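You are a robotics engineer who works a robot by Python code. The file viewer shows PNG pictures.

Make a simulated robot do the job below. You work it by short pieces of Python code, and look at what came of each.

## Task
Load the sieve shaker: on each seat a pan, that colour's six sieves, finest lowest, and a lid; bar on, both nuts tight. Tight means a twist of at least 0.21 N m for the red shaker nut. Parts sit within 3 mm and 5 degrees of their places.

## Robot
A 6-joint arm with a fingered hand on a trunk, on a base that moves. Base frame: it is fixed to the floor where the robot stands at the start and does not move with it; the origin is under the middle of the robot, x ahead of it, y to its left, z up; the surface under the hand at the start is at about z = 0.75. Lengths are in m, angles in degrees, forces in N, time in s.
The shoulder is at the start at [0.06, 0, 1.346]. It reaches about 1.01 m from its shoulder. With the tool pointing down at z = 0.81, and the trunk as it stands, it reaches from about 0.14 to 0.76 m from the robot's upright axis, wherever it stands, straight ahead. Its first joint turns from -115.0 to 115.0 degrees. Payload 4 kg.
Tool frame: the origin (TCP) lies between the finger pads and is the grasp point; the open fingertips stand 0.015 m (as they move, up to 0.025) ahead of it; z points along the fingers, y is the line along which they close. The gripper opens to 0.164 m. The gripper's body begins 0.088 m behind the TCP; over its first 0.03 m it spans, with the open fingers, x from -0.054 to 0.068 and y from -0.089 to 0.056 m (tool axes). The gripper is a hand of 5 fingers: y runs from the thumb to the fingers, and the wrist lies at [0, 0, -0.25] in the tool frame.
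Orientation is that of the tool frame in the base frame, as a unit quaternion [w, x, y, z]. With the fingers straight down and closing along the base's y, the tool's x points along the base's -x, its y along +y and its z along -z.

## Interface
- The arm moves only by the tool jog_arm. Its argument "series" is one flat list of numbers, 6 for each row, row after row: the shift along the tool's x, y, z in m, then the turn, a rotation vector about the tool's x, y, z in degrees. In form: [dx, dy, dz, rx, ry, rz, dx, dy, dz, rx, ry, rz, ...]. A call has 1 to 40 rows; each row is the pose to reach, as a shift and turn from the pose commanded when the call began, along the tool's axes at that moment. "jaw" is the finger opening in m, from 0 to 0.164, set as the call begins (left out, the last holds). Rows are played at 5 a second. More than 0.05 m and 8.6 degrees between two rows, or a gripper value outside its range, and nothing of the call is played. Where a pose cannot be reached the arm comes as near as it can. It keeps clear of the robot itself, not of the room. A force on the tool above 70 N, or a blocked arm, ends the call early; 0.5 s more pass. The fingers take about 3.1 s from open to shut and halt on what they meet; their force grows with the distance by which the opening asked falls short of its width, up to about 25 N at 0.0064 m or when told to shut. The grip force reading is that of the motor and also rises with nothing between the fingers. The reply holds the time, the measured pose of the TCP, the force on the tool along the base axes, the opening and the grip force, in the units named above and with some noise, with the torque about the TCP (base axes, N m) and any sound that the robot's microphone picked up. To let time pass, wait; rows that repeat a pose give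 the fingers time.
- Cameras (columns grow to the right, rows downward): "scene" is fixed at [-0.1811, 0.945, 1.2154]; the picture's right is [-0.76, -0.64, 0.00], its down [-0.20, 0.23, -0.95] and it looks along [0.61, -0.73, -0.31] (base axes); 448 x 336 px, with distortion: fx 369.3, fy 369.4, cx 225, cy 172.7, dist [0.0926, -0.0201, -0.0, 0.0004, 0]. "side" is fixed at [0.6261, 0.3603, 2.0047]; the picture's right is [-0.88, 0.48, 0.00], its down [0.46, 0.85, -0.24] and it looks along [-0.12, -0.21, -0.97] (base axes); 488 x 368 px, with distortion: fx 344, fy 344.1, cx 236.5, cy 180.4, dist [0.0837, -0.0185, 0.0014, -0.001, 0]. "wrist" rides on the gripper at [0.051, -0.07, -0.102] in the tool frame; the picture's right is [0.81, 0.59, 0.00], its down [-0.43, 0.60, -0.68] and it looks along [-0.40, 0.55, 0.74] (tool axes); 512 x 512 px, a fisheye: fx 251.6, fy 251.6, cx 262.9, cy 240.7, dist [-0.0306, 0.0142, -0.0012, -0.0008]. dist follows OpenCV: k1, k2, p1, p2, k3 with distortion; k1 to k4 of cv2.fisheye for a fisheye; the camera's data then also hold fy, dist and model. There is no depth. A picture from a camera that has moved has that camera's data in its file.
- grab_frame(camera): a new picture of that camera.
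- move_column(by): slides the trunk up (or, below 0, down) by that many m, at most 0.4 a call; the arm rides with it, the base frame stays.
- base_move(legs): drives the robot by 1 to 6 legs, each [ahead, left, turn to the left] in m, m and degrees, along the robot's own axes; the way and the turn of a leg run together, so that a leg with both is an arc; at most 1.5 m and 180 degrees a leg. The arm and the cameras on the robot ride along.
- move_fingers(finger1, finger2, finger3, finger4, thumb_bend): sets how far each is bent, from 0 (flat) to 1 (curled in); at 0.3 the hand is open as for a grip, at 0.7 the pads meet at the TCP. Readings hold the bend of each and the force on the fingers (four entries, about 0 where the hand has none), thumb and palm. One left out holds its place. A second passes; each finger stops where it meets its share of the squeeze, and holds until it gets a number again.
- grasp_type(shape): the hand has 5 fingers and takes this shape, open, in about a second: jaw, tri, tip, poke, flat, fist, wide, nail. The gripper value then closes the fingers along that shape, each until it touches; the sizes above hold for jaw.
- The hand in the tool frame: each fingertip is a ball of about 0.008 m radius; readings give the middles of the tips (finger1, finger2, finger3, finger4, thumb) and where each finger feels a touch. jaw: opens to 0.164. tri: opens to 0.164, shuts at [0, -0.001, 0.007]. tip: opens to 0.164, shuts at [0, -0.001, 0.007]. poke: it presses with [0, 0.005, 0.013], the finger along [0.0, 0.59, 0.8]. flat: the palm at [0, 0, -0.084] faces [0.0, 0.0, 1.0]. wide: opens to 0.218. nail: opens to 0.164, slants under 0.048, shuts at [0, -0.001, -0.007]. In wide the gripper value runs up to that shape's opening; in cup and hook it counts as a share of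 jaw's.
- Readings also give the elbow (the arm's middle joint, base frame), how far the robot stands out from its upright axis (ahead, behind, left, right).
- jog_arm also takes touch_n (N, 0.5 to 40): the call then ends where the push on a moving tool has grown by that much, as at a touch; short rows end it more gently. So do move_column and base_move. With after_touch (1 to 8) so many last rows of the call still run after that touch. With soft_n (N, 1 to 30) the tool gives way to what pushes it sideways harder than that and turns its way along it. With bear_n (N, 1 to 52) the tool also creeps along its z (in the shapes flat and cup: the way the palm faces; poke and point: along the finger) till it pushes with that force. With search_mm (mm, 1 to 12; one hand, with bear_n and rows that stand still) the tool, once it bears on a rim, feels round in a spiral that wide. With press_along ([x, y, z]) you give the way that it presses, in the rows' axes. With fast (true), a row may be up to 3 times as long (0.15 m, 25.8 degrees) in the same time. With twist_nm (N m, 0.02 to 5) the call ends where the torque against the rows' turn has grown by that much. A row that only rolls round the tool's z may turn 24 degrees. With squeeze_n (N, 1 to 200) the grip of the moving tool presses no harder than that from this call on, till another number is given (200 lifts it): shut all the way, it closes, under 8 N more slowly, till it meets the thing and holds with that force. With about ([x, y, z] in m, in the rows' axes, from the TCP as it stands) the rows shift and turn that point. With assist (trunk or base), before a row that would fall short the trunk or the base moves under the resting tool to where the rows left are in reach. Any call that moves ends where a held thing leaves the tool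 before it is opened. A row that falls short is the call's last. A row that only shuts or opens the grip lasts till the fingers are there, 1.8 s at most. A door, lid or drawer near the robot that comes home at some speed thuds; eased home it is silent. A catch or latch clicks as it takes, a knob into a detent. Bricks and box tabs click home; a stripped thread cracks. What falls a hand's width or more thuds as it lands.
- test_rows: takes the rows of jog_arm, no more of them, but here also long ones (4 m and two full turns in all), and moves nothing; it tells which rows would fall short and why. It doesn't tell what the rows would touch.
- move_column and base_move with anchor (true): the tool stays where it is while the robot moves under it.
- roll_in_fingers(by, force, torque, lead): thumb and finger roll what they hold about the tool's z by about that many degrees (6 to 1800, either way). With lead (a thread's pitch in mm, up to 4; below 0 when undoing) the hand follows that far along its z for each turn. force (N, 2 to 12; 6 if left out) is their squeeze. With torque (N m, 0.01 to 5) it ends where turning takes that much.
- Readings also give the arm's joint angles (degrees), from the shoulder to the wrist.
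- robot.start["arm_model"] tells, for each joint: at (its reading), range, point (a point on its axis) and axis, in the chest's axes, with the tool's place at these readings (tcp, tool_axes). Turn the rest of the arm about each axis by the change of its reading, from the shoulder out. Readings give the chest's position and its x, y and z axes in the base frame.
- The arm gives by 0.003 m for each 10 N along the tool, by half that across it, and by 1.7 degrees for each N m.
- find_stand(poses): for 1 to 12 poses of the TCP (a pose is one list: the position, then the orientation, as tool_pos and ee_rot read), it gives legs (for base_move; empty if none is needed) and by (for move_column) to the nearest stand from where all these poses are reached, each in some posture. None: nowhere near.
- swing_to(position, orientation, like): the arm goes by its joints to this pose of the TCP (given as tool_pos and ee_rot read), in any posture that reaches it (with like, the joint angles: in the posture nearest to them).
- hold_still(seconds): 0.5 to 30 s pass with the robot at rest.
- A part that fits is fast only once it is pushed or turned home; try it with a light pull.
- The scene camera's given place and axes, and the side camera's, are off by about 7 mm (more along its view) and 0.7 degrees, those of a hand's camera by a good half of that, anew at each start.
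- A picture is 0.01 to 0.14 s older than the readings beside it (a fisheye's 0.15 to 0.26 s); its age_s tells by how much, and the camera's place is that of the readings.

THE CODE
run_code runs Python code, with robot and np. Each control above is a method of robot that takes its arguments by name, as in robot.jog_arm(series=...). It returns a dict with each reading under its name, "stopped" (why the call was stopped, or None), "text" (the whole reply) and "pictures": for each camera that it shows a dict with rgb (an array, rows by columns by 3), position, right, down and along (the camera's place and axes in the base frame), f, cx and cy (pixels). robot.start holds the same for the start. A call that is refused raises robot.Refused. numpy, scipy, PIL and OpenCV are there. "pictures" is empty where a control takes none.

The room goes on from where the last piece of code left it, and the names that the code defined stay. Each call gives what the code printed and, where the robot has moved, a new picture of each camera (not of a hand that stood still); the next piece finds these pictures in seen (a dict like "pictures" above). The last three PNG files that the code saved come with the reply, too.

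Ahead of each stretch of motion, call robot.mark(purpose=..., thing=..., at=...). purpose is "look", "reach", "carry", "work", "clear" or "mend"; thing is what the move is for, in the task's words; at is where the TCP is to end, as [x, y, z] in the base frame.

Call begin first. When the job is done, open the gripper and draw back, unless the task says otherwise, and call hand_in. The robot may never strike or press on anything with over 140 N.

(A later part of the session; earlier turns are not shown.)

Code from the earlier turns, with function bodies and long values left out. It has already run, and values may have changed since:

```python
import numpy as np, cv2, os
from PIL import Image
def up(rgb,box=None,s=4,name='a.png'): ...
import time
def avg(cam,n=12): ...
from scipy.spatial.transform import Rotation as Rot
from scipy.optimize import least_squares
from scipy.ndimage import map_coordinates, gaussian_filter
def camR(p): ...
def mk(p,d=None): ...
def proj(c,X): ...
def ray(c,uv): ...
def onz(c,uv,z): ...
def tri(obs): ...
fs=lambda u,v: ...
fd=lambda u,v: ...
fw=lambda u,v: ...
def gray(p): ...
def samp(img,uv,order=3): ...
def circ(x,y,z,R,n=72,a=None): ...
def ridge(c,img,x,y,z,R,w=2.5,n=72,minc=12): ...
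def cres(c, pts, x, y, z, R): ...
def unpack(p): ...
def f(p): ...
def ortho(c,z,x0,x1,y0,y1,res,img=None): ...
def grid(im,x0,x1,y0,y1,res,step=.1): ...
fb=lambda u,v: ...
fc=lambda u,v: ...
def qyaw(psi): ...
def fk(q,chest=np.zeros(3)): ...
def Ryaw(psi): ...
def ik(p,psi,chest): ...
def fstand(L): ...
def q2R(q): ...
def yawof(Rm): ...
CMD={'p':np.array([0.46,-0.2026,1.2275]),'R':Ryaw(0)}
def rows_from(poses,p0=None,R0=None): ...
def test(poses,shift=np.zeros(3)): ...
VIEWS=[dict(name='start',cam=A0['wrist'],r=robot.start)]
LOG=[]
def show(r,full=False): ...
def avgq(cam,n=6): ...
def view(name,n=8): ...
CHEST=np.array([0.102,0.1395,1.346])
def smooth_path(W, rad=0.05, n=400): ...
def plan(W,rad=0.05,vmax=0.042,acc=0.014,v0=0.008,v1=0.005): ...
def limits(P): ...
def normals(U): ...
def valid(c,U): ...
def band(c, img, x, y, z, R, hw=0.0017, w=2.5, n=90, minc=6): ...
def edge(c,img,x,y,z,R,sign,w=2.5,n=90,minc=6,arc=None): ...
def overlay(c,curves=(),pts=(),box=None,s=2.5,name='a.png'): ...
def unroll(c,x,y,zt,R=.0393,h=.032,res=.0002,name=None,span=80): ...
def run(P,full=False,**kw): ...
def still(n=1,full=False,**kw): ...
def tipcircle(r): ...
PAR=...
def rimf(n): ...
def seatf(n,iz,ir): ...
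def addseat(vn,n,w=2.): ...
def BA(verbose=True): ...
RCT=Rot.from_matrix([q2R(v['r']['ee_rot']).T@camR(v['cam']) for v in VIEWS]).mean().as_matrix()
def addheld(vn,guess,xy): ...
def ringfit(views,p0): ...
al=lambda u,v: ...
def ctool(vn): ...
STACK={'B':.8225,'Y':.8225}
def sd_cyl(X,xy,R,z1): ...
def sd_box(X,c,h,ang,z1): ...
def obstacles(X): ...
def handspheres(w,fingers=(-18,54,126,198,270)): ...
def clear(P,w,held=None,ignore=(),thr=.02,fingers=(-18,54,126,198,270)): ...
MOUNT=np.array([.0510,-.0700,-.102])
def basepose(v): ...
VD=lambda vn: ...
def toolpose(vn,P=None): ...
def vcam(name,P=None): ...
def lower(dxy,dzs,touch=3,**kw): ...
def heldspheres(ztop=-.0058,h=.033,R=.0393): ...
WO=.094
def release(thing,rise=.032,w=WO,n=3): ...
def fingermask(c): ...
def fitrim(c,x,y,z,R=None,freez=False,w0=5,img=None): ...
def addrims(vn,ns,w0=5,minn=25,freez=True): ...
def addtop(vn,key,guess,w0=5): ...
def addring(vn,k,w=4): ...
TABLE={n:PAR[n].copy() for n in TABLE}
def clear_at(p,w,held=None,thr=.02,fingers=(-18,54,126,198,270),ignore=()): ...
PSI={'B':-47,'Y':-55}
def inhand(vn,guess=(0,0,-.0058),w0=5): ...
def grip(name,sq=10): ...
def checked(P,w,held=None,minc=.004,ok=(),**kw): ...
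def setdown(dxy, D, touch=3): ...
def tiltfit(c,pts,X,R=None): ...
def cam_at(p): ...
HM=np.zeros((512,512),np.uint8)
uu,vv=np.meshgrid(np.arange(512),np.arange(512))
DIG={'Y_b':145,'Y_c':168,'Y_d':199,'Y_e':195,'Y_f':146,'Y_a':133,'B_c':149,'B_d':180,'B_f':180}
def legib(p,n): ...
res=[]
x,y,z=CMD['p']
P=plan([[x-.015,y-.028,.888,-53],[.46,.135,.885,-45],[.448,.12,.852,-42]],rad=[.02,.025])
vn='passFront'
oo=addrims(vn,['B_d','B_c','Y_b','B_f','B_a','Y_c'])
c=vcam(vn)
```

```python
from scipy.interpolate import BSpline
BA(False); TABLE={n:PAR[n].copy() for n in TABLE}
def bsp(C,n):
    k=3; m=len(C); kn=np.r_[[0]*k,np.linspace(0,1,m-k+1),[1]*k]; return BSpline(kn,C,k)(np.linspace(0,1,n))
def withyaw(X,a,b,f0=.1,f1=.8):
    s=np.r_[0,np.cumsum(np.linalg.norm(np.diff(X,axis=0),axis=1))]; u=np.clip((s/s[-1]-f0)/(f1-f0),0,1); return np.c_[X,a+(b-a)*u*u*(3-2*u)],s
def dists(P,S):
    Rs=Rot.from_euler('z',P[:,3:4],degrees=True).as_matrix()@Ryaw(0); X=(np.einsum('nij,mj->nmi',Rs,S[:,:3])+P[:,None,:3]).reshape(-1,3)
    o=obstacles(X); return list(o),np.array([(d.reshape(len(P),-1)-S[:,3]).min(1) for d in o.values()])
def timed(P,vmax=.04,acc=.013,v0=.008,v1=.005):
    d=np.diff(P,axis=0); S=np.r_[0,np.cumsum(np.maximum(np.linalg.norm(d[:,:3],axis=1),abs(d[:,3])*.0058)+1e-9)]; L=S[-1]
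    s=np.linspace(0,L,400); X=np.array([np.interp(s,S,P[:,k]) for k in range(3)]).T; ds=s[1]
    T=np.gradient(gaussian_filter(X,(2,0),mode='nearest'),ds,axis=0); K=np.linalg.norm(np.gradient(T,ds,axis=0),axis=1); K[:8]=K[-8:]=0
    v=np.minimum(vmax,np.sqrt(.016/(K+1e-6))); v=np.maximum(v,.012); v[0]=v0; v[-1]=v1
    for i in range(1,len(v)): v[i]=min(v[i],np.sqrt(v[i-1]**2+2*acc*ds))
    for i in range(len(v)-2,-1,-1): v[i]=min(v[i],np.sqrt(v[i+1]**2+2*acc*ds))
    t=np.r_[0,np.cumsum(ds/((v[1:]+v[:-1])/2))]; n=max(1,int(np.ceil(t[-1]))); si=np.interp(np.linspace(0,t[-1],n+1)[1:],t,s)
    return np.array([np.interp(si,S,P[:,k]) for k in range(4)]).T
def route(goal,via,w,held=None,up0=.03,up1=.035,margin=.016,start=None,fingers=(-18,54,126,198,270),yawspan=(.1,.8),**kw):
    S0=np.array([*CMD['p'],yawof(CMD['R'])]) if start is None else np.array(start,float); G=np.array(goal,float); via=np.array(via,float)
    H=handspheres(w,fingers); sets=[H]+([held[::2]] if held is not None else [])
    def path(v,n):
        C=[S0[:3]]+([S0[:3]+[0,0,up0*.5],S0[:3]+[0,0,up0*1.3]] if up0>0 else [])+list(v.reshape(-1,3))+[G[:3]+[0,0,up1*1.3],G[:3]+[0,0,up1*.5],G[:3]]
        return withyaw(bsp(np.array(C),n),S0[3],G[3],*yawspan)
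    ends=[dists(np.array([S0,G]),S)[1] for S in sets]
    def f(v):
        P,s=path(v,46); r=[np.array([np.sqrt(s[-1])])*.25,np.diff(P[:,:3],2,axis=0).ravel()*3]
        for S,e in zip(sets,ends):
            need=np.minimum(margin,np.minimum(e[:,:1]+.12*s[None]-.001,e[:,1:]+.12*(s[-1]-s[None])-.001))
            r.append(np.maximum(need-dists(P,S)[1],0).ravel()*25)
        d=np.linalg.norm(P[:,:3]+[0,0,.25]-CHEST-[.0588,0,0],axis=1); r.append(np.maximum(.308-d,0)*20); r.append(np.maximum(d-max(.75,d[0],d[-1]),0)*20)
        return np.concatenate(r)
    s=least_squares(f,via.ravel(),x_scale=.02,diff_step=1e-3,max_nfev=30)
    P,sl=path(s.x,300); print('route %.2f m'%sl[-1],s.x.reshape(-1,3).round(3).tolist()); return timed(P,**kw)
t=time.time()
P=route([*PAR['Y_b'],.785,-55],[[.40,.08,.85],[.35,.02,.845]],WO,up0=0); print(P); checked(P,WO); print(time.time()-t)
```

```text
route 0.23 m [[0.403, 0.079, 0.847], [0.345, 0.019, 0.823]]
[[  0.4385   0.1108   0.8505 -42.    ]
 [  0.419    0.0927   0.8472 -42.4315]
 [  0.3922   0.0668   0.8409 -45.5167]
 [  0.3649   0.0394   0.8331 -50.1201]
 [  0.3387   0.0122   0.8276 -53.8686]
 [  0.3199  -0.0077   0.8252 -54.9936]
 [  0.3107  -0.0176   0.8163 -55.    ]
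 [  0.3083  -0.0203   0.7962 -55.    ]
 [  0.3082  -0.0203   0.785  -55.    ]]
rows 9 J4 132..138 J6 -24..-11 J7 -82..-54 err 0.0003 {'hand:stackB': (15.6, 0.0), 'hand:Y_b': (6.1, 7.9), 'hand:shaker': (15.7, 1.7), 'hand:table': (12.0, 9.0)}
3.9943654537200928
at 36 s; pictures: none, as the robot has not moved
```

```python
LABEL={'Y_b':'0.075 mm yellow sieve','Y_e':'0.15 mm yellow sieve','Y_d':'0.30 mm yellow sieve','Y_c':'0.60 mm yellow sieve','Y_f':'0.85 mm yellow sieve','Y_a':'1.18 mm yellow sieve',
'B_d':'2.00 mm blue sieve','B_e':'2.36 mm blue sieve','B_f':'3.35 mm blue sieve','B_c':'4.75 mm blue sieve','B_a':'6.30 mm blue sieve','B_b':'9.50 mm blue sieve'}
PITCH=.027; TOP={'B':PAR['topB0'].copy(),'Y':PAR['topY0'].copy()}; LEVEL={'B':0,'Y':0}
def refine(vn,extra=()):
    # pose of one view from the rims that stand still
    c=vcam(vn); img=gaussian_filter(gray(c),.5); c['mask']=fingermask(c); L=[]
    for n,X in [(n,np.r_[PAR[n],PAR['zt'][0]]) for n in TABLE]+list(extra):
        U=proj(c,circ(*X,.0373,24))
        if valid(c,U).sum()<8 or ((X-c['C'])@c['R'][:,2])<0: continue
        o=fitrim(c,*X,w0=3.5,img=img,freez=True)
        if o is not None and len(o[1])>=32 and o[2]<.14 and abs(o[0]-X).max()<.006: L.append((n,X,o[1]))
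    def f(d):
        P=dict(PAR); P['v_'+vn]=d; cc=vcam(vn,P)
        return np.concatenate([cres(cc,pts,*X,PAR['R'][0])/.9 for n,X,pts in L]+[d[:3]/.0006,d[3:]/np.radians(.1)])
    s=least_squares(f,np.zeros(6),loss='soft_l1',x_scale=1e-3); PAR['v_'+vn]=s.x
    print('   view',vn,[l[0] for l in L],(s.x[:3]*1e3).round(1),np.degrees(s.x[3:]).round(2)); return L
def lowerrim(vn,X):
    c=vcam(vn); c['mask']=fingermask(c); img=gaussian_filter(gray(c),.5); x,y,z=X; a0=np.arctan2(c['C'][1]-y,c['C'][0]-x)
    for w in(4,1.5):
        e=edge(c,img,x,y,z,.0391,-1,w=w,arc=(a0,.75),n=240,minc=8)
        s=least_squares(lambda p:np.r_[cres(c,e,p[0],p[1],z,.0391)/.5,(p-X[:2])/.0015],[x,y],loss='soft_l1',x_scale=1e-3); x,y=s.x
    print('   lower rim vs known',((s.x-X[:2])*1e3).round(1),len(e),round(np.median(abs(s.fun))*.5,2)); return s.x,e
def carry(n,via,t,D=.014,**kw):
    k=n[0]; Rm=Ryaw(PSI[k]); g=np.r_[TOP[k][:2],TOP[k][2]+PITCH+D]-Rm@t
    hs=heldspheres(t[2]); P=route([*g,PSI[k]],via,.072,hs,**kw); checked(P,.072,hs)
    robot.mark(purpose='carry',thing=LABEL[n]+' onto its stack',at=[float(g[0]),float(g[1]),float(g[2]-D)])
    r=run(P); assert r['stopped'] is None
def align(n):
    k=n[0]; vn='hov'+n; view(vn,8); ko='B' if k=='Y' else 'Y'
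    refine(vn,[('top'+ko,TOP[ko])]); o,t=inhand(vn); xy,e=lowerrim(vn,TOP[k]); c=vcam(vn)
    d1=xy-o[0][:2]; d2=TOP[k][:2]-o[0][:2]; D=o[0][2]-TOP[k][2]-PITCH
    print('   shift by rim',(d1*1e3).round(1),'by landmarks',(d2*1e3).round(1),'D %.1f'%(D*1e3),'tilt',tiltfit(c,o[1],o[0])[1])
    overlay(c,[circ(*TOP[k],.0391,60)],[e,o[1]],box=(170,100,380,300),s=4,name='a.png')
    return d1,d2,D
robot.mark(purpose='reach',thing=LABEL['Y_b'],at=[*map(float,PAR['Y_b']),0.785])
r=run(P); assert r['stopped'] is None
o,t=grip('Y_b'); TABLE.pop('Y_b')
carry('Y_b',[[.37,.07,.87],[.45,.16,.9],[.52,.185,.91]],t)
d1,d2,D=align('Y_b')
```

```text
t 38.9 stop None p [0.3083, -0.0199, 0.7849] yaw -55.03 tilt [ 0.1  -0.05] F [-0.4, 0.4, 0.6] M [0.0, -0.01, 0.0] w 0.0938 g 0.0
   off aim mm [ 0.1  0.4 -0.1]
t 40.3 stop None p [0.3084, -0.0199, 0.7847] yaw -55.03 tilt [ 0.1  -0.05] F [-0.3, -0.7, -1.0] M [0.03, 0.04, -0.03] w 0.0713 g 9.3
   tips [ 0.   0.6 43.8] [8.6, 8.9, 9.3, 9.1, 9.2, 0.0]
in hand mm [ 1.3  0.2 -5.2] 48 0.1
route 0.41 m [[0.389, 0.063, 0.851], [0.464, 0.138, 0.898], [0.556, 0.15, 0.892]]
rows 15 J4 121..139 J6 -24..10 J7 -82..-26 err 0.0003 {'hand:rodY': (10.6, 15.0), 'hand:table': (11.7, 0.0), 'held:stackB': (15.1, 8.5), 'held:stackY': (8.1, 15.0), 'held:table': (-0.1, 0.0)}
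t 44.5 stop None p [0.5484, 0.1971, 0.8856] yaw -55.18 tilt [-0.1   0.05] F [0.0, -1.5, -0.5] M [0.0, -0.02, -0.03] w 0.0714 g 9.9
   off aim mm [-0.1 -3.   0. ]
   view hovY_b ['B_b', 'B_e', 'Y_c'] [0.3 0.9 0.4] [ 0.03 -0.03  0.09]
in hand mm [ 1.   0.3 -5.1] 38 0.07
   lower rim vs known [-0.1  0. ] 32 0.09
   shift by rim [-0.4  1. ] by landmarks [-0.2  1. ] D 14.5 tilt [-0.3   0.33]
at 44 s; pictures: scene, wrist, side, a.png
```

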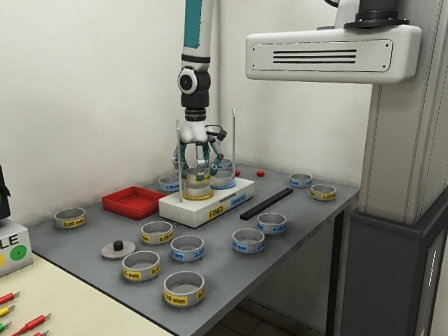

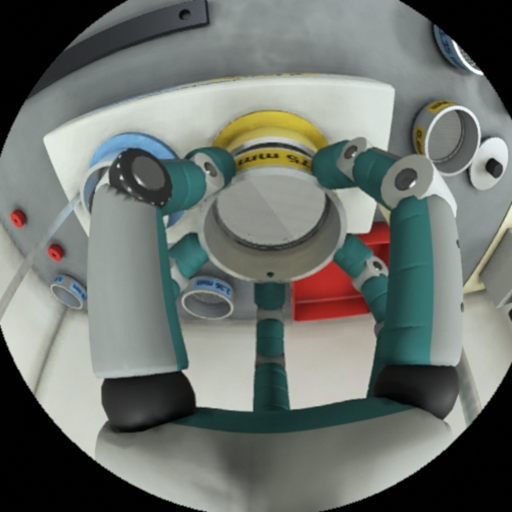

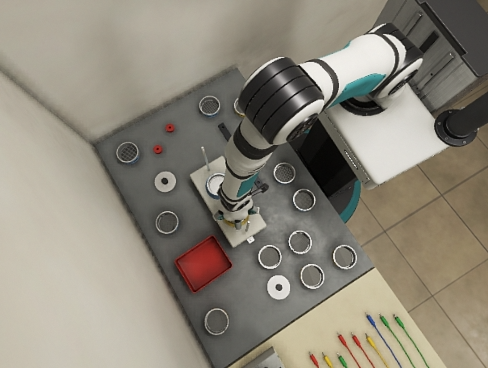

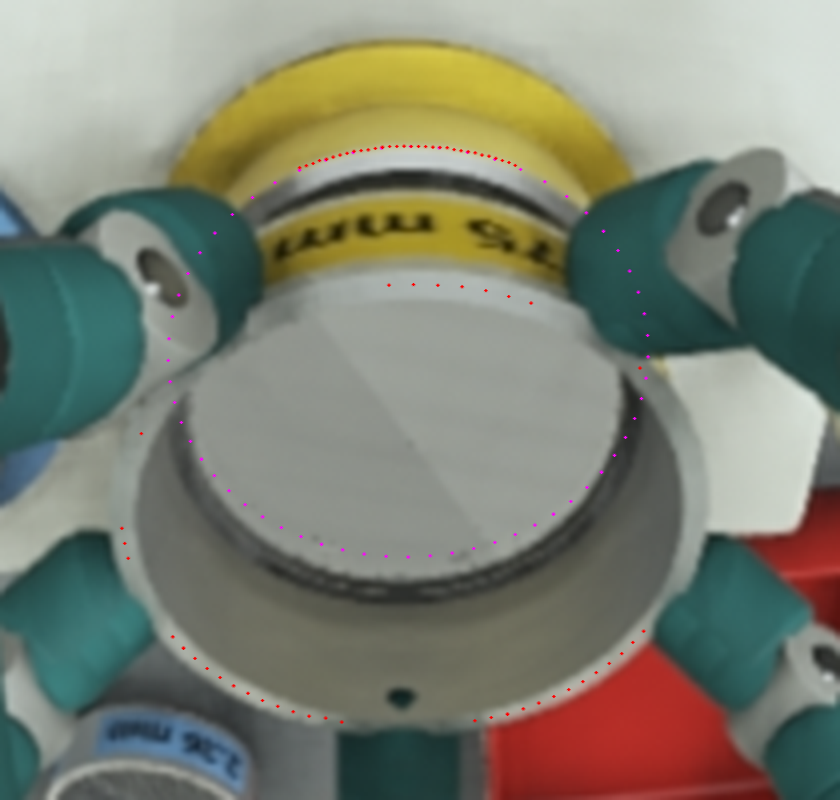

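```python
def fit2(c,X,w0=3,free=False):
    img=gaussian_filter(gray(c),.5)
    if 'mask' not in c: c['mask']=fingermask(c)
    p=np.r_[X]; RI,RO=.0355,.0392
    for w in(w0,1.6,1.2):
        ei=edge(c,img,*p[:3],RI,1,w=w,n=120,minc=6); eo=edge(c,img,*p[:3],RO,0,w=w,n=120,minc=8)
        s=least_squares(lambda q:np.r_[cres(c,ei,*q,RI),cres(c,eo,*q,RO)],p,loss='cauchy',f_scale=.3,x_scale=1e-3); p=s.x
    def f(q):
        Rm=Rot.from_rotvec([q[3],q[4],0]).as_matrix(); cc=dict(c); cc['C']=Rm.T@(c['C']-q[:3]); cc['R']=Rm.T@c['R']; return np.r_[cres(cc,ei,0,0,0,RI),cres(cc,eo,0,0,0,RO)]
    s2=least_squares(f,[*p,0,0],loss='cauchy',f_scale=.3,x_scale=[1e-3]*3+[.02]*2)
    good=abs(s.fun)<.7
    return p,np.vstack([ei,eo])[good],np.median(abs(s.fun)),np.degrees(s2.x[3:]).round(2)
def inhand(vn,guess=(0,0,-.0053),w0=5):
    c=vcam(vn); p,Rm=toolpose(vn); o=fitrim(c,*(p+Rm@np.array(guess)),freez=True,w0=w0)
    o=fit2(c,o[0] if o is not None else p+Rm@np.array(guess),w0=2.5)
    t=Rm.T@(o[0]-p); print('   in hand mm',(t*1e3).round(1),len(o[1]),round(o[2],2),'tilt',o[3]); return o,t
def align(n,new=True):
    k=n[0]; vn='hov'+n; ko='B' if k=='Y' else 'Y'
    if new: view(vn,8); refine(vn,[('top'+ko,TOP[ko])])
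    o,t=inhand(vn); xy,e=lowerrim(vn,TOP[k]); c=vcam(vn)
    d1=xy-o[0][:2]; d2=TOP[k][:2]-o[0][:2]; D=o[0][2]-TOP[k][2]-PITCH
    print('   shift by rim',(d1*1e3).round(1),'by landmarks',(d2*1e3).round(1),'D %.1f'%(D*1e3))
    overlay(c,[circ(*TOP[k],.0391,60)],[e,o[1]],box=(170,100,380,300),s=4,name='a.png')
    return d1,d2,D
def setdown(dxy,D,touch=7):
    dz=[D*f for f in(.22,.46)]+[D-.005,D-.003,D-.001,D+.0008,D+.0024,D+.004,D+.0055,D+.007]
    dz=sorted(dz); z0=CMD['p'][2]; psi=yawof(CMD['R']); r=lower(dxy,dz,touch); went=z0-r['tool_pos'][2]; CMD['R']=Ryaw(psi)
    ok=r['stopped'] is not None and abs(went-D)<.002
    print('   expected %.1f went %.1f'%(D*1e3,went*1e3),'OK' if ok else 'CHECK'); return ok
def finish(n):
    k=n[0]; ko='B' if k=='Y' else 'Y'; release(LABEL[n]); vn='rel'+n; view(vn,8); refine(vn,[('top'+ko,TOP[ko])]); c=vcam(vn)
    o=fitrim(c,*(TOP[k]+[0,0,PITCH]),freez=True); o=fit2(c,o[0],2.)
    print('   top',o[0],'step mm',((o[0]-TOP[k])*1e3).round(1),'tilt',o[3],len(o[1]),round(o[2],2))
    TOP[k]=o[0]; STACK[k]=o[0][2]; LEVEL[k]+=1
    overlay(c,[],[o[1]],box=(130,70,410,350),s=3,name='b.png')
d1,d2,D=align('Y_b',False)
if setdown((d1+d2)/2,D): finish('Y_b')
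```

```text
in hand mm [ 1.1  0.2 -5.2] 145 0.1 tilt [-0.06  0.24]
   lower rim vs known [-0.1  0. ] 32 0.09
   shift by rim [-0.2  1. ] by landmarks [-0.1  1. ] D 14.7
t 46.7 stop stopped in row 9: the force on the tool changed by as much as was asked; the commanded pose now lies on the row's line, as far along as the tool got p [0.5484, 0.2012, 0.8711] yaw -54.92 tilt [-0.05  0.15] F [0.0, 0.5, 0.1] M [0.08, 0.01, -0.02] w 0.0714 g 10.2
   off aim mm [0.2 3.1 7.2]
   went [  0.    4.1 -14.5]
   expected 14.7 went 14.5 OK
t 49.3 stop None p [0.5488, 0.2, 0.9017] yaw -54.92 tilt [0. 0.] F [0.6, 0.0, 0.0] M [-0.01, -0.02, 0.03] w 0.0938 g 0.1
   off aim mm [ 0.4 -1.2 -1.4]
   view relY_b ['B_e', 'Y_c'] [-0.7 -0.6 -2.2] [-0.06  0.03  0.02]
   top [0.5472 0.2012 0.8763] step mm [-0.7 -0.1 26.5] tilt [-0.07  0.07] 204 0.1
at 49 s; pictures: scene, wrist, side, a.png, b.png
```

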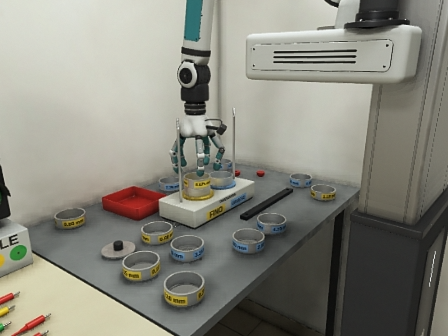

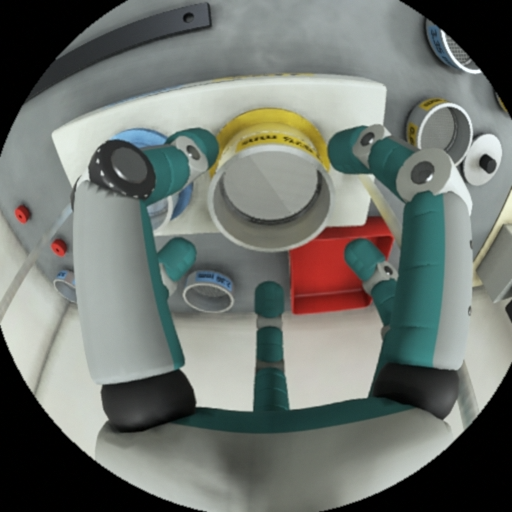

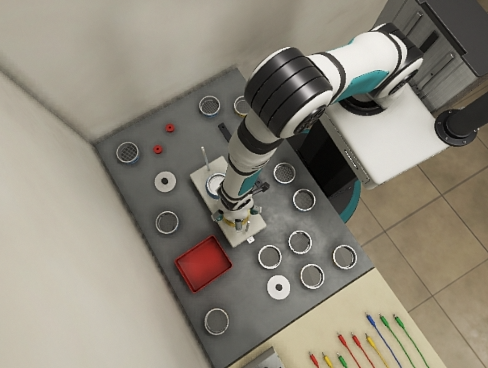

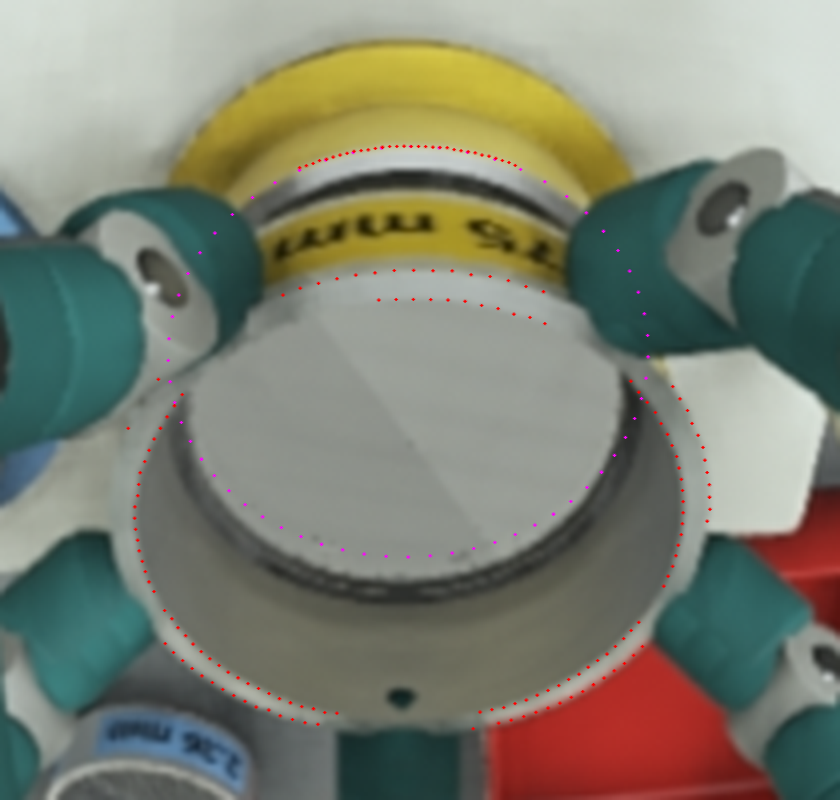

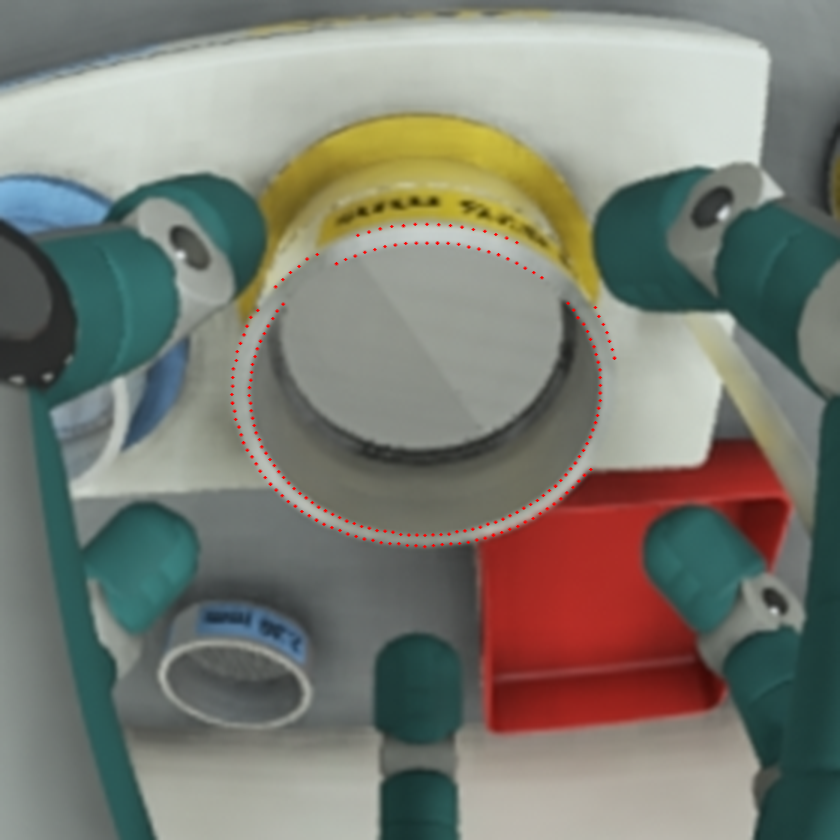

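```python
_refine=refine
def refine(vn,extra=()):
    L=_refine(vn,extra)
    if VIEWS[-1]['name']==vn: CMD['p']=toolpose(vn)[0].copy()
    return L
CMD['p']=toolpose('relY_b')[0].copy()
def fetch(n,via,psi=None,**kw):
    psi=PSI[n[0]] if psi is None else psi
    kw.setdefault('up0',0)
    P=route([*PAR[n],.785,psi],via,WO,**kw); checked(P,WO)
    robot.mark(purpose='reach',thing=LABEL[n],at=[*map(float,PAR[n]),0.785])
    r=run(P); assert r['stopped'] is None
    o,t=grip(n); TABLE.pop(n); refine('grip'+n); assert abs(t[:2]).max()<.003 and abs(t[2]+.0053)<.003 and LOG[-1]['width']>.068
    c=vcam('grip'+n); Image.fromarray(unroll(c,*o[0],res=.0001,span=45)).save('c.png')
    return t
def nested(n):
    k=n[0]; ko='B' if k=='Y' else 'Y'; vn='set'+n; view(vn,6); refine(vn,[('top'+ko,TOP[ko])]); o,t=inhand(vn)
    d=o[0]-TOP[k]-[0,0,PITCH]; print('   vs nested mm',(d*1e3).round(1)); return abs(d[2])<.0015 and abs(o[3]).max()<1.5
def place(n):
    d1,d2,D=align(n); assert abs(d1-d2).max()<.0015 and abs(d1).max()<.005
    ok=setdown(d1*.6+d2*.4,D)
    if LOG[-1]['stopped'] and nested(n): finish(n); return True
    print('NOT NESTED'); return False
PITCH=.0267
t=fetch('B_d',[[.52,.17,.915],[.43,.2,.89],[.35,.25,.84]])
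carry('B_d',[[.39,.21,.86],[.45,.12,.9],[.53,.115,.92]],t)
place('B_d')
```

```text
route 0.34 m [[0.537, 0.159, 0.924], [0.456, 0.19, 0.896], [0.438, 0.204, 0.927]]
rows 12 J4 123..142 J6 -27..8 J7 -30..-1 err 0.0002 {'hand:rodY': (10.3, 0.4), 'hand:stackY': (12.4, 0.4), 'hand:B_d': (5.6, 10.9), 'hand:table': (12.0, 12.0)}
t 52.0 stop None p [0.3086, 0.2715, 0.788] yaw -47.03 tilt [ 0.06 -0.15] F [0.1, 0.2, -0.2] M [-0.01, -0.01, 0.02] w 0.0938 g 0.0
   off aim mm [ 1.2 -0.4  3. ]
t 53.1 stop None p [0.3084, 0.2717, 0.7879] yaw -47.03 tilt [ 0.06 -0.15] F [-0.7, 0.4, -0.5] M [-0.02, -0.01, -0.03] w 0.0723 g 10.0
   tips [-0.5  0.  43.7] [7.3, 7.9, 7.7, 7.5, 8.0, 0.0]
   in hand mm [ 0.6 -0.2 -0.6] 157 0.2 tilt [-0.13  0.32]
   view gripB_d ['B_c', 'B_f', 'Y_c'] [-0.9 -0.   0.9] [-0.01  0.01  0.06]
Traceback (most recent call last):
  File "code37", line 26, in <module>
    t=fetch('B_d',[[.52,.17,.915],[.43,.2,.89],[.35,.25,.84]])
  File "code37", line 14, in fetch
    o,t=grip(n); TABLE.pop(n); refine('grip'+n); assert abs(t[:2]).max()<.003 and abs(t[2]+.0053)<.003 and LOG[-1]['width']>.068
                                                        ^^^^^^^^^^^^^^^^^^^^^^^^^^^^^^^^^^^^^^^^^^^^^^^^^^^^^^^^^^^^^^^^^^^^^^^^
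AssertionError
at 53 s; pictures: scene, wrist, side
```

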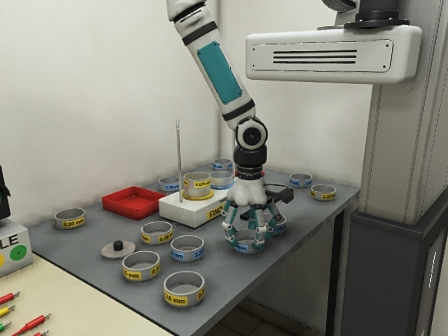

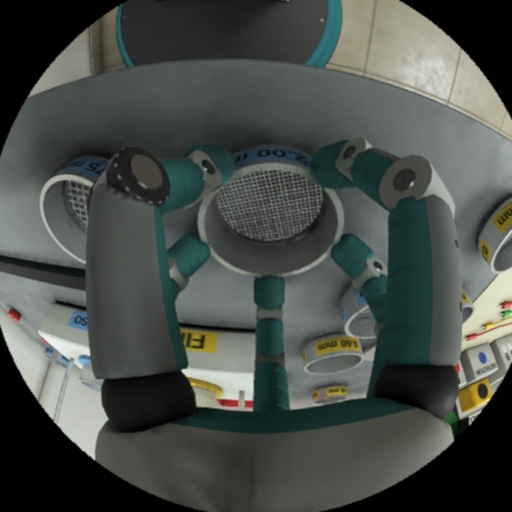

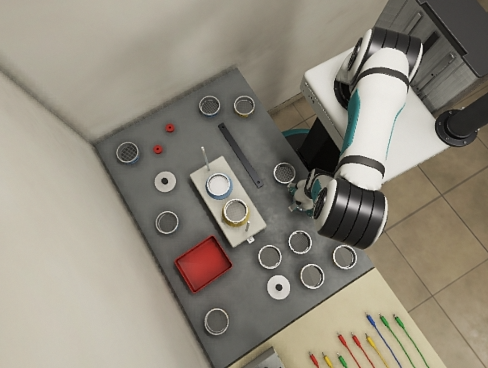

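```python
for v in VIEWS[2:]:
    vn=v['name']; R2=camR(v['cam'])@RCT.T; pc=np.array(v['cam']['position'])-R2@MOUNT; pt=np.array(v['r']['tool_pos']); p=toolpose(vn)[0]
    print('%-11s'%vn,p,'tool-ref',((pt-p)*1e3).round(1),'cam-ref',((pc-p)*1e3).round(1),v['r']['chest position'],v['r']['trunk travel left (down, up)'],'v_'+vn in PAR)
c=vcam('relY_b'); p,Rm=toolpose('relY_b'); print(Rm.T@(TOP['Y']-p))
for k in('relPanY','relPanB'):
    p,Rm=toolpose(k); print(Rm.T@(PAR['top'+k[-1]+'0']-p))
for vn in ('hovY_b','relY_b','gripB_d'):
    r=VD(vn)['r']; print(vn,fk(r['joint angles'],np.array(r['chest position']))[0]-toolpose(vn)[0])
Image.fromarray(unroll(vcam('gripB_d'),*PAR['B_c'],PAR['zt'][0],res=.00012)).save('c.png')
```

```text
hoverPanR   [ 0.5461 -0.0979  0.8497] tool-ref [-1.7 -0.4  1.2] cam-ref [ 0.2 -0.5  0.5] [0.1038, 0.1384, 1.346] [-0.874, 0.116] True
gripPanR    [ 0.5498 -0.0946  0.7841] tool-ref [-0.3 -0.2  0.1] cam-ref [-0.3  0.7  0.1] [0.1039, 0.1383, 1.346] [-0.874, 0.116] True
hoverSeatB  [0.5538 0.0891 0.8626] tool-ref [-0.2 -0.9 -0.4] cam-ref [-1.2 -0.9  1. ] [0.1031, 0.1402, 1.3444] [-0.874, 0.116] True
setPanB     [0.5531 0.0887 0.8441] tool-ref [-0.5 -0.3 -0.2] cam-ref [0.4 0.1 0.1] [0.1031, 0.1402, 1.3444] [-0.874, 0.116] True
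relPanB     [0.5527 0.0888 0.8765] tool-ref [ 0.6 -0.7 -0.2] cam-ref [0.2 1.1 0.5] [0.1032, 0.1402, 1.3444] [-0.874, 0.116] True
passYc      [0.4497 0.3618 0.8501] tool-ref [ 0.5 -1.2 -0.5] cam-ref [ 0.3 -1.  -0.1] [0.1023, 0.1415, 1.345] [-0.874, 0.116] True
hoverPanL   [0.6523 0.4339 0.8241] tool-ref [0.1 1.1 0.7] cam-ref [0.2 0.5 0.8] [0.1035, 0.1412, 1.3459] [-0.874, 0.116] True
gripPanL    [0.6532 0.4371 0.7845] tool-ref [-0.  -0.2  0. ] cam-ref [ 0.   0.2 -0.1] [0.1038, 0.1414, 1.3458] [-0.874, 0.116] False
hoverSeatY  [0.5462 0.1992 0.8594] tool-ref [-0.7  1.1 -0.8] cam-ref [ 1.  -0.3 -0.6] [0.1032, 0.1401, 1.3449] [-0.874, 0.116] True
setPanY     [0.548  0.2011 0.8486] tool-ref [-0.5  0.1 -0.8] cam-ref [-0.1  0.1  0.9] [0.103, 0.1401, 1.3449] [-0.874, 0.116] True
relPanY     [0.547  0.2009 0.8753] tool-ref [-0.1  0.4  0.8] cam-ref [1.2 0.1 0.7] [0.1022, 0.1397, 1.3455] [-0.874, 0.116] True
passFront   [0.4495 0.1205 0.8533] tool-ref [-0.6 -0.1 -1.5] cam-ref [-0.6 -0.7 -1.6] [0.1024, 0.1392, 1.3455] [-0.874, 0.116] True
gripY_b     [ 0.3083 -0.0208  0.785 ] tool-ref [ 0.1  0.9 -0.3] cam-ref [-0.1 -1.   0.2] [0.1013, 0.1393, 1.3459] [-0.874, 0.116] False
hovY_b      [0.5485 0.1993 0.8862] tool-ref [-0.1 -2.2 -0.6] cam-ref [-0.5  0.6 -0.1] [0.1032, 0.1388, 1.3456] [-0.874, 0.116] True
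relY_b      [0.5476 0.1998 0.8995] tool-ref [1.2 0.2 2.2] cam-ref [0.2 0.9 2.3] [0.1027, 0.1387, 1.3456] [-0.874, 0.116] True
gripB_d     [0.3075 0.2721 0.7892] tool-ref [ 0.9 -0.4 -1.3] cam-ref [ 0.6  0.6 -0.7] [0.1021, 0.141, 1.3455] [-0.874, 0.116] True
[0.0014 0.0005 0.0233]
[-0.0001  0.0011  0.0256]
[-0.0009  0.0006  0.027 ]
hovY_b [ 0.     -0.0021  0.0016]
relY_b [ 0.0004 -0.0013  0.0044]
gripB_d [-0.0002  0.0004  0.0012]
at 53 s; pictures: c.png
```

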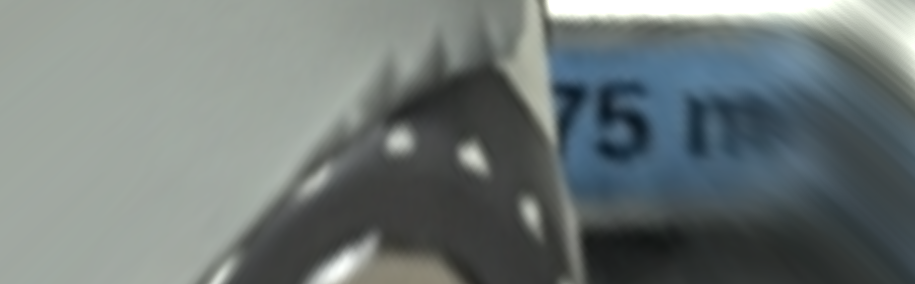

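```python
def run(P,full=False,**kw):
    P=np.atleast_2d(P)
    r=robot.jog_arm(series=rows_from([(p[:3],float(p[3])) for p in P]),**kw); show(r,full)
    e=np.array(r['tool_pos'])-P[-1][:3]; print('   off aim mm',(e*1e3).round(1))
    if r['stopped'] is None: CMD['p']=P[-1][:3]+e*(.4 if abs(e).max()<.005 else 1); CMD['R']=Ryaw(P[-1][3])
    else: CMD['p']=np.array(r['tool_pos']); CMD['R']=Ryaw(yawof(q2R(r['ee_rot'])))
    if 'short' in r['text'] or 'sound' in r['text'] or 'heard' in r['text']: print(r['text'])
    return r
def still(n=1,full=False,**kw):
    r=robot.jog_arm(series=[0.]*(6*n),**kw); show(r,full)
    if ('sound' in r['text'] or 'heard' in r['text']) and not full: print(r['text'])
    return r
def refine(vn,extra=()):
    L=_refine(vn,extra)
    if VIEWS[-1]['name']==vn and not vn.startswith('rel'): CMD['p']=toolpose(vn)[0].copy()
    return L
def release(thing,rise=.032,w=WO,n=3):
    x,y,z=CMD['p']; psi=yawof(CMD['R'])
    robot.mark(purpose='clear',thing=thing,at=[float(x),float(y),float(z+rise)])
    P=np.array([[x,y,z,psi]]*n+[[x,y,z+rise*f,psi] for f in(.25,.65,.93,1.)])
    return run(P,jaw=w)
t=Ryaw(-47).T@(inhand('gripB_d')[0][0]-toolpose('gripB_d')[0])
carry('B_d',[[.39,.21,.86],[.45,.12,.9],[.53,.115,.92]],t)
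place('B_d')
```

```text
in hand mm [ 0.6 -0.2 -0.6] 156 0.11 tilt [-0.14  0.3 ]
route 0.40 m [[0.393, 0.203, 0.853], [0.462, 0.116, 0.928], [0.551, 0.124, 0.919]]
rows 15 J4 120..140 J6 -27..11 J7 -50..-1 err 0.0002 {'hand:rodB': (9.4, 15.0), 'held:stackB': (7.3, 15.0), 'held:table': (-0.3, 0.0)}
t 56.6 stop None p [0.5549, 0.0887, 0.8882] yaw -47.03 tilt [0.05 0.11] F [0.2, -0.3, 0.1] M [0.03, 0.0, 0.04] w 0.0724 g 9.6
   off aim mm [ 0.5  0.3 -1.4]
   view hovB_d ['B_b', 'B_e', 'Y_c', 'topY'] [-0.2  0.3  0.3] [0.01 0.04 0.06]
   in hand mm [ 1.  -0.1 -1.3] 131 0.19 tilt [-0.21  0.29]
   lower rim vs known [ 0.1 -0.2] 29 0.1
   shift by rim [ 0. -1.] by landmarks [-0.1 -0.8] D 13.2
t 59.0 stop stopped in row 9: the force on the tool changed by as much as was asked; the commanded pose now lies on the row's line, as far along as the tool got p [0.5554, 0.0885, 0.8739] yaw -47.03 tilt [0.05 0.11] F [-0.2, 2.2, 1.3] M [0.03, 0.05, -0.02] w 0.0726 g 10.0
   off aim mm [0.8 0.5 6. ]
   went [  0.7  -0.4 -14.3]
   expected 13.2 went 14.3 OK
   view setB_d ['B_b', 'B_e', 'Y_c'] [-0.4  0.   0.7] [ 0.03 -0.01  0.07]
   in hand mm [ 1.  -0.2 -1.3] 127 0.19 tilt [-0.08  0.25]
   vs nested mm [ 0.3 -0.4 -0.5]
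t 61.9 stop None p [0.5529, 0.0868, 0.9056] yaw -47.03 tilt [0.05 0.11] F [0.3, 0.1, -0.3] M [0.0, -0.04, -0.01] w 0.0937 g 0.0
   off aim mm [-2.1 -0.9 -0.8]
   view relB_d ['B_e', 'Y_c'] [0.6 0.3 1.1] [ 0.   -0.15  0.05]
   top [0.5535 0.088  0.8759] step mm [-0.3 -0.8 26.4] tilt [-0.04  0.15] 213 0.1
at 62 s; pictures: scene, wrist, side, a.png, b.png
```

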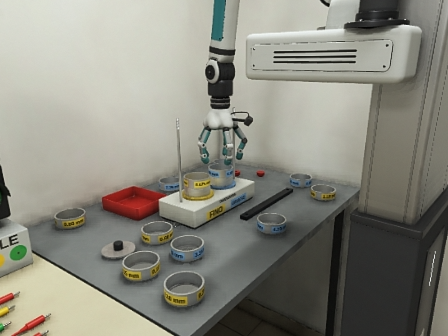

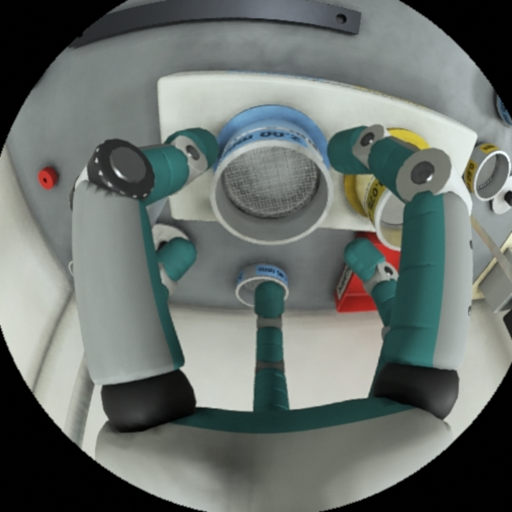

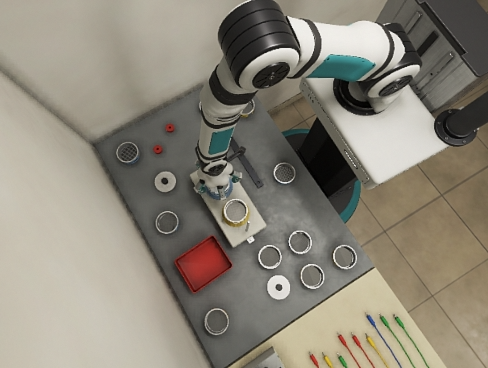

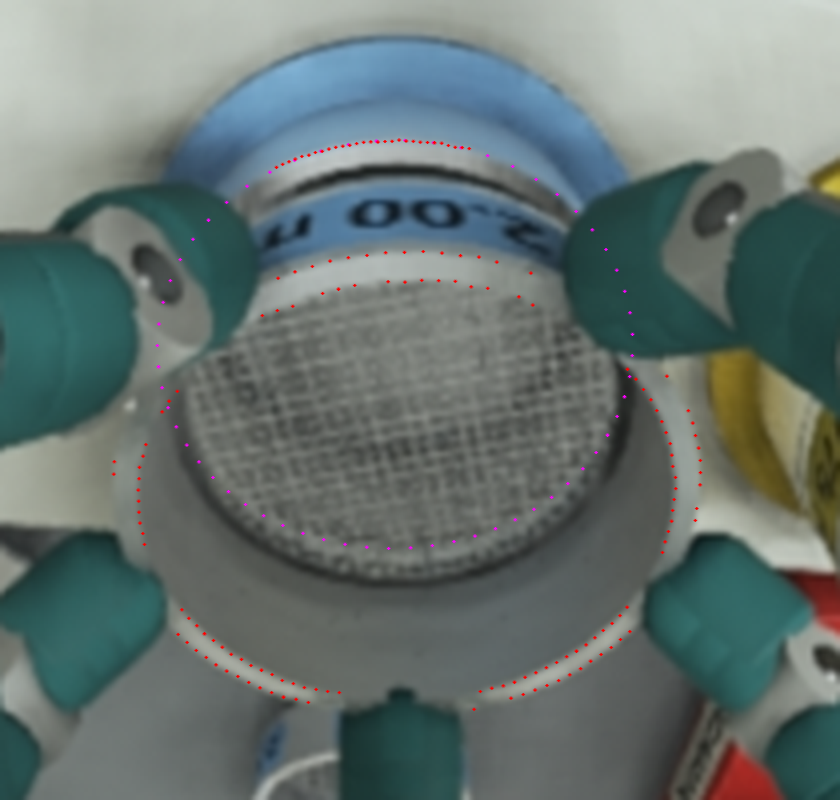

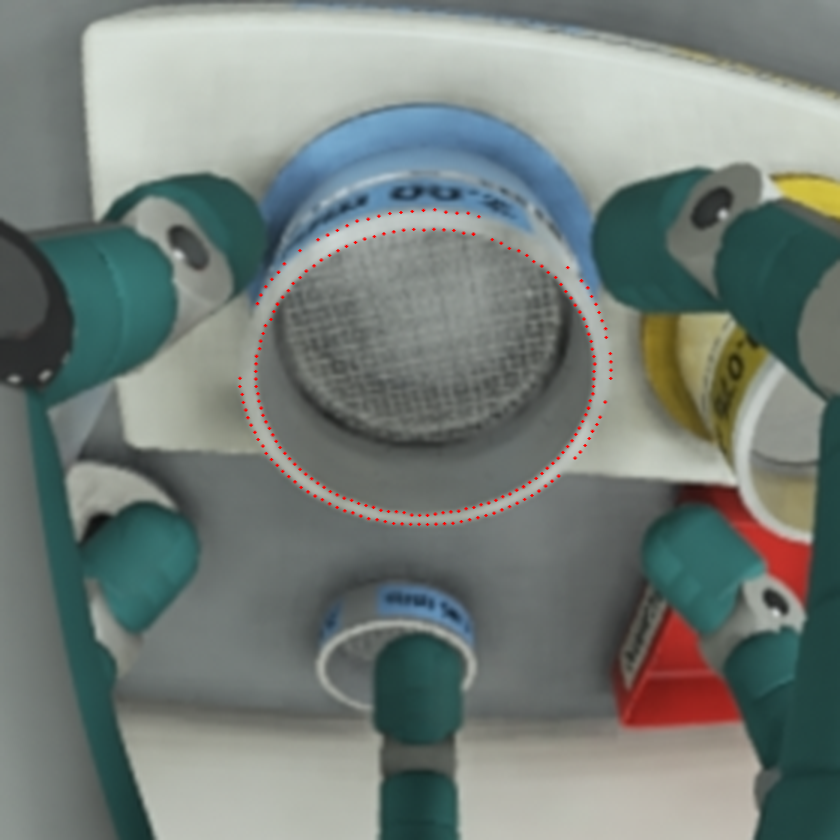

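```python
PITCH=.0265
print(clear_at([*PAR['B_e'],.785,-47],WO))
t=fetch('B_e',[[.57,.115,.915],[.68,.115,.9],[.75,.11,.85]])
carry('B_e',[[.74,.11,.88],[.65,.115,.94],[.58,.11,.945]],t)
place('B_e')
```

```text
{'hand:B_e': 6.5, 'hand:table': 12.0, 'hand:wallF': 12.7}
route 0.28 m [[0.578, 0.093, 0.91], [0.669, 0.106, 0.917], [0.714, 0.108, 0.831]]
rows 11 J4 63..120 J6 11..34 J7 -50..-46 err 0.0001 {'hand:rodB': (8.3, 0.0), 'hand:stackB': (15.0, 3.4), 'hand:B_e': (6.1, 9.9), 'hand:table': (12.0, 11.0), 'hand:wallF': (12.7, 11.0)}
t 64.5 stop None p [0.7726, 0.1098, 0.7849] yaw -47.03 tilt [0.05 0.11] F [0.3, -0.3, 0.1] M [-0.04, 0.01, 0.01] w 0.0937 g 0.1
   off aim mm [ 0.   1.  -0.1]
t 65.9 stop None p [0.773, 0.1098, 0.7847] yaw -47.03 tilt [0.05 0.11] F [-0.6, -0.2, 0.0] M [-0.03, 0.05, 0.0] w 0.0729 g 9.7
   tips [-0.1 -0.  44. ] [8.8, 8.4, 8.6, 8.5, 8.4, 0.0]
   in hand mm [ 0.7 -0.4 -5.4] 166 0.1 tilt [-0.01  0.25]
   view gripB_e [] [0. 0. 0.] [0. 0. 0.]
route 0.32 m [[0.711, 0.111, 0.857], [0.642, 0.107, 0.92], [0.607, 0.128, 0.923]]
rows 12 J4 65..124 J6 10..34 J7 -50..-46 err 0.0001 {'hand:rodB': (8.7, 12.0), 'hand:table': (11.7, 0.0), 'hand:wallF': (15.5, 0.0), 'held:stackB': (7.5, 12.0), 'held:table': (0.1, 0.0)}
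t 68.7 stop None p [0.5543, 0.0873, 0.9109] yaw -46.92 tilt [-0.01  0.26] F [0.2, -0.5, -0.8] M [0.01, -0.03, -0.02] w 0.073 g 10.1
   off aim mm [ 0.1 -0.4 -0. ]
   view hovB_e ['B_b', 'Y_c'] [-0.2 -0.2  0.8] [-0.08 -0.04  0.05]
   in hand mm [ 0.5 -0.4 -5.4] 149 0.2 tilt [0.1  0.38]
   lower rim vs known [-1.9 -0.4] 35 0.37
   shift by rim [-1.8  0.5] by landmarks [0.2 1. ] D 15.2
Traceback (most recent call last):
  File "code40", line 6, in <module>
    place('B_e')
    ~~~~~^^^^^^^
  File "code37", line 21, in place
    d1,d2,D=align(n); assert abs(d1-d2).max()<.0015 and abs(d1).max()<.005
                             ^^^^^^^^^^^^^^^^^^^^^^^^^^^^^^^^^^^^^^^^^^^^^
AssertionError
at 69 s; pictures: scene, wrist, side, c.png, a.png
```

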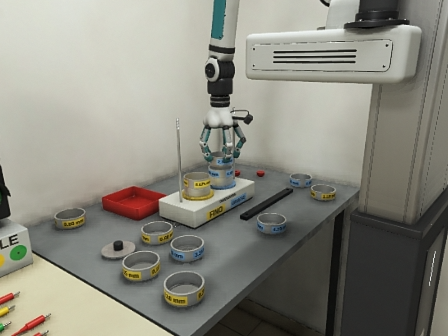

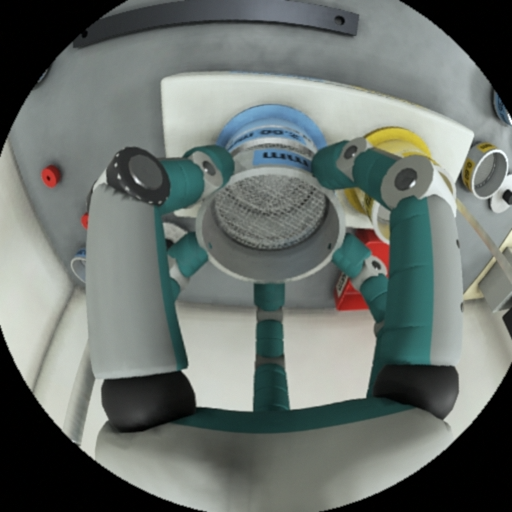

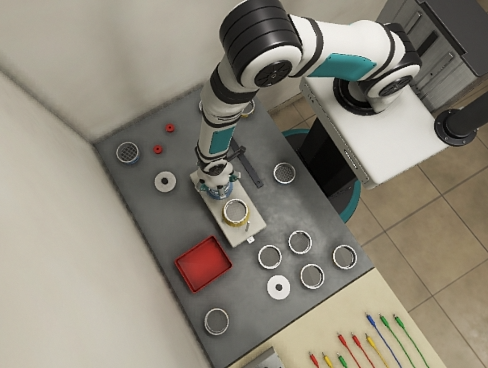

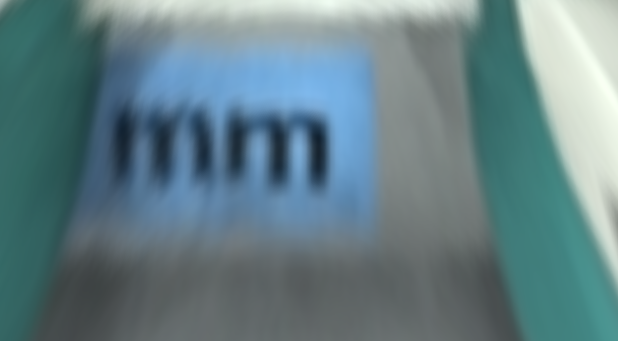

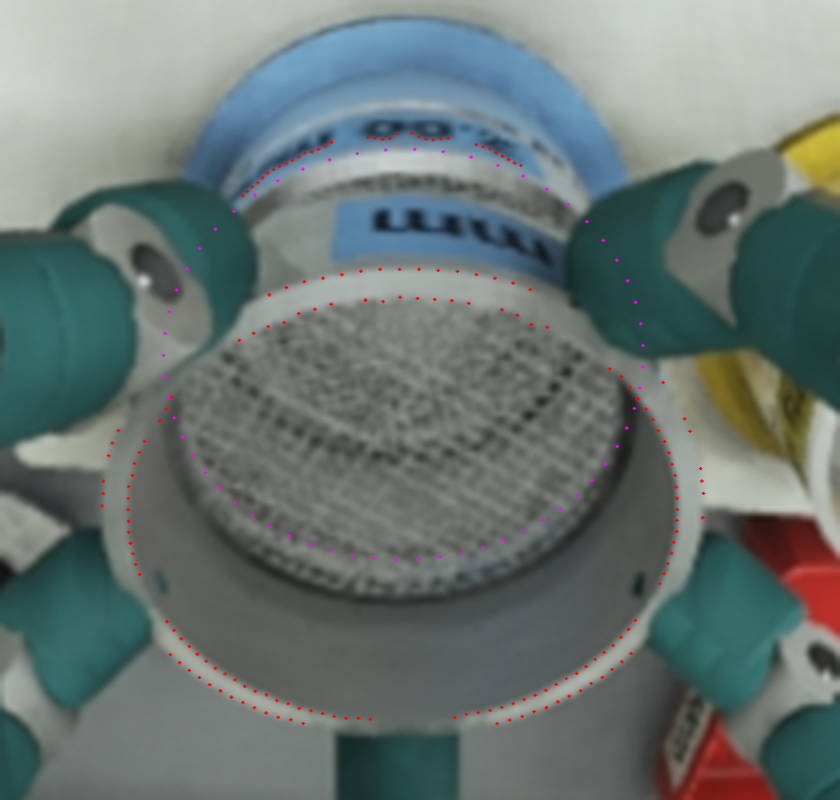

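```python
def lowerrim(vn,X):
    c=vcam(vn); c['mask']=fingermask(c); img=gaussian_filter(c['f32'].min(2),.5); x,y,z=X; a0=np.arctan2(c['C'][1]-y,c['C'][0]-x)
    for w in(2.5,1.3):
        e=edge(c,img,x,y,z,.0392,-1,w=w,arc=(a0,.7),n=240,minc=8); e2=edge(c,img,x,y,z,.0355,1,w=w,arc=(a0,.55),n=240,minc=8)
        s=least_squares(lambda p:np.r_[cres(c,e,p[0],p[1],z,.0392)/.5,cres(c,e2,p[0],p[1],z,.0355)/.7,(p-X[:2])/.001],[x,y],loss='cauchy',x_scale=1e-3); x,y=s.x
    print('   lower rim vs known',((s.x-X[:2])*1e3).round(1),len(e),len(e2),round(np.median(abs(s.fun))*.5,2)); return s.x,np.vstack([e,e2])
def place(n,new=True):
    d1,d2,D=align(n,new); assert abs(d1-d2).max()<.0015 and abs(d1).max()<.005
    ok=setdown(d1*.6+d2*.4,D)
    if LOG[-1]['stopped'] and nested(n): finish(n); return True
    print('NOT NESTED'); return False
place('B_e',False)
```

```text
in hand mm [ 0.5 -0.4 -5.4] 149 0.2 tilt [0.1  0.38]
   lower rim vs known [0.1 0. ] 31 37 0.17
   shift by rim [0.2 1. ] by landmarks [0.2 1. ] D 15.2
t 71.0 stop stopped in row 9: the force on the tool changed by as much as was asked; the commanded pose now lies on the row's line, as far along as the tool got p [0.555, 0.0869, 0.897] yaw -46.92 tilt [0.09 0.21] F [-1.0, 0.2, 0.5] M [0.07, 0.0, 0.03] w 0.0729 g 9.6
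   off aim mm [ 0.9 -1.   7. ]
   went [  1.1  -0.1 -15.2]
   expected 15.2 went 15.2 OK
   view setB_e ['B_b', 'Y_c', 'topY'] [ 0.7  0.4 -0.1] [-0.13  0.01  0.01]
   in hand mm [ 0.6 -0.6 -5.4] 153 0.12 tilt [-0.07  0.34]
   vs nested mm [ 1.  -0.4 -0.4]
t 73.7 stop None p [0.5548, 0.0886, 0.9285] yaw -46.92 tilt [-0.16  0.2 ] F [-0.7, -0.5, -0.9] M [0.0, -0.02, 0.01] w 0.0935 g 0.0
   off aim mm [-0.4  1.1 -0. ]
   view relB_e ['Y_c'] [ 0.  -0.8 -0.5] [-0.15 -0.01  0.01]
   top [0.5537 0.0876 0.9028] step mm [ 0.2 -0.4 27. ] tilt [-0.28  0.32] 212 0.1
at 74 s; pictures: scene, wrist, side, a.png, b.png
```

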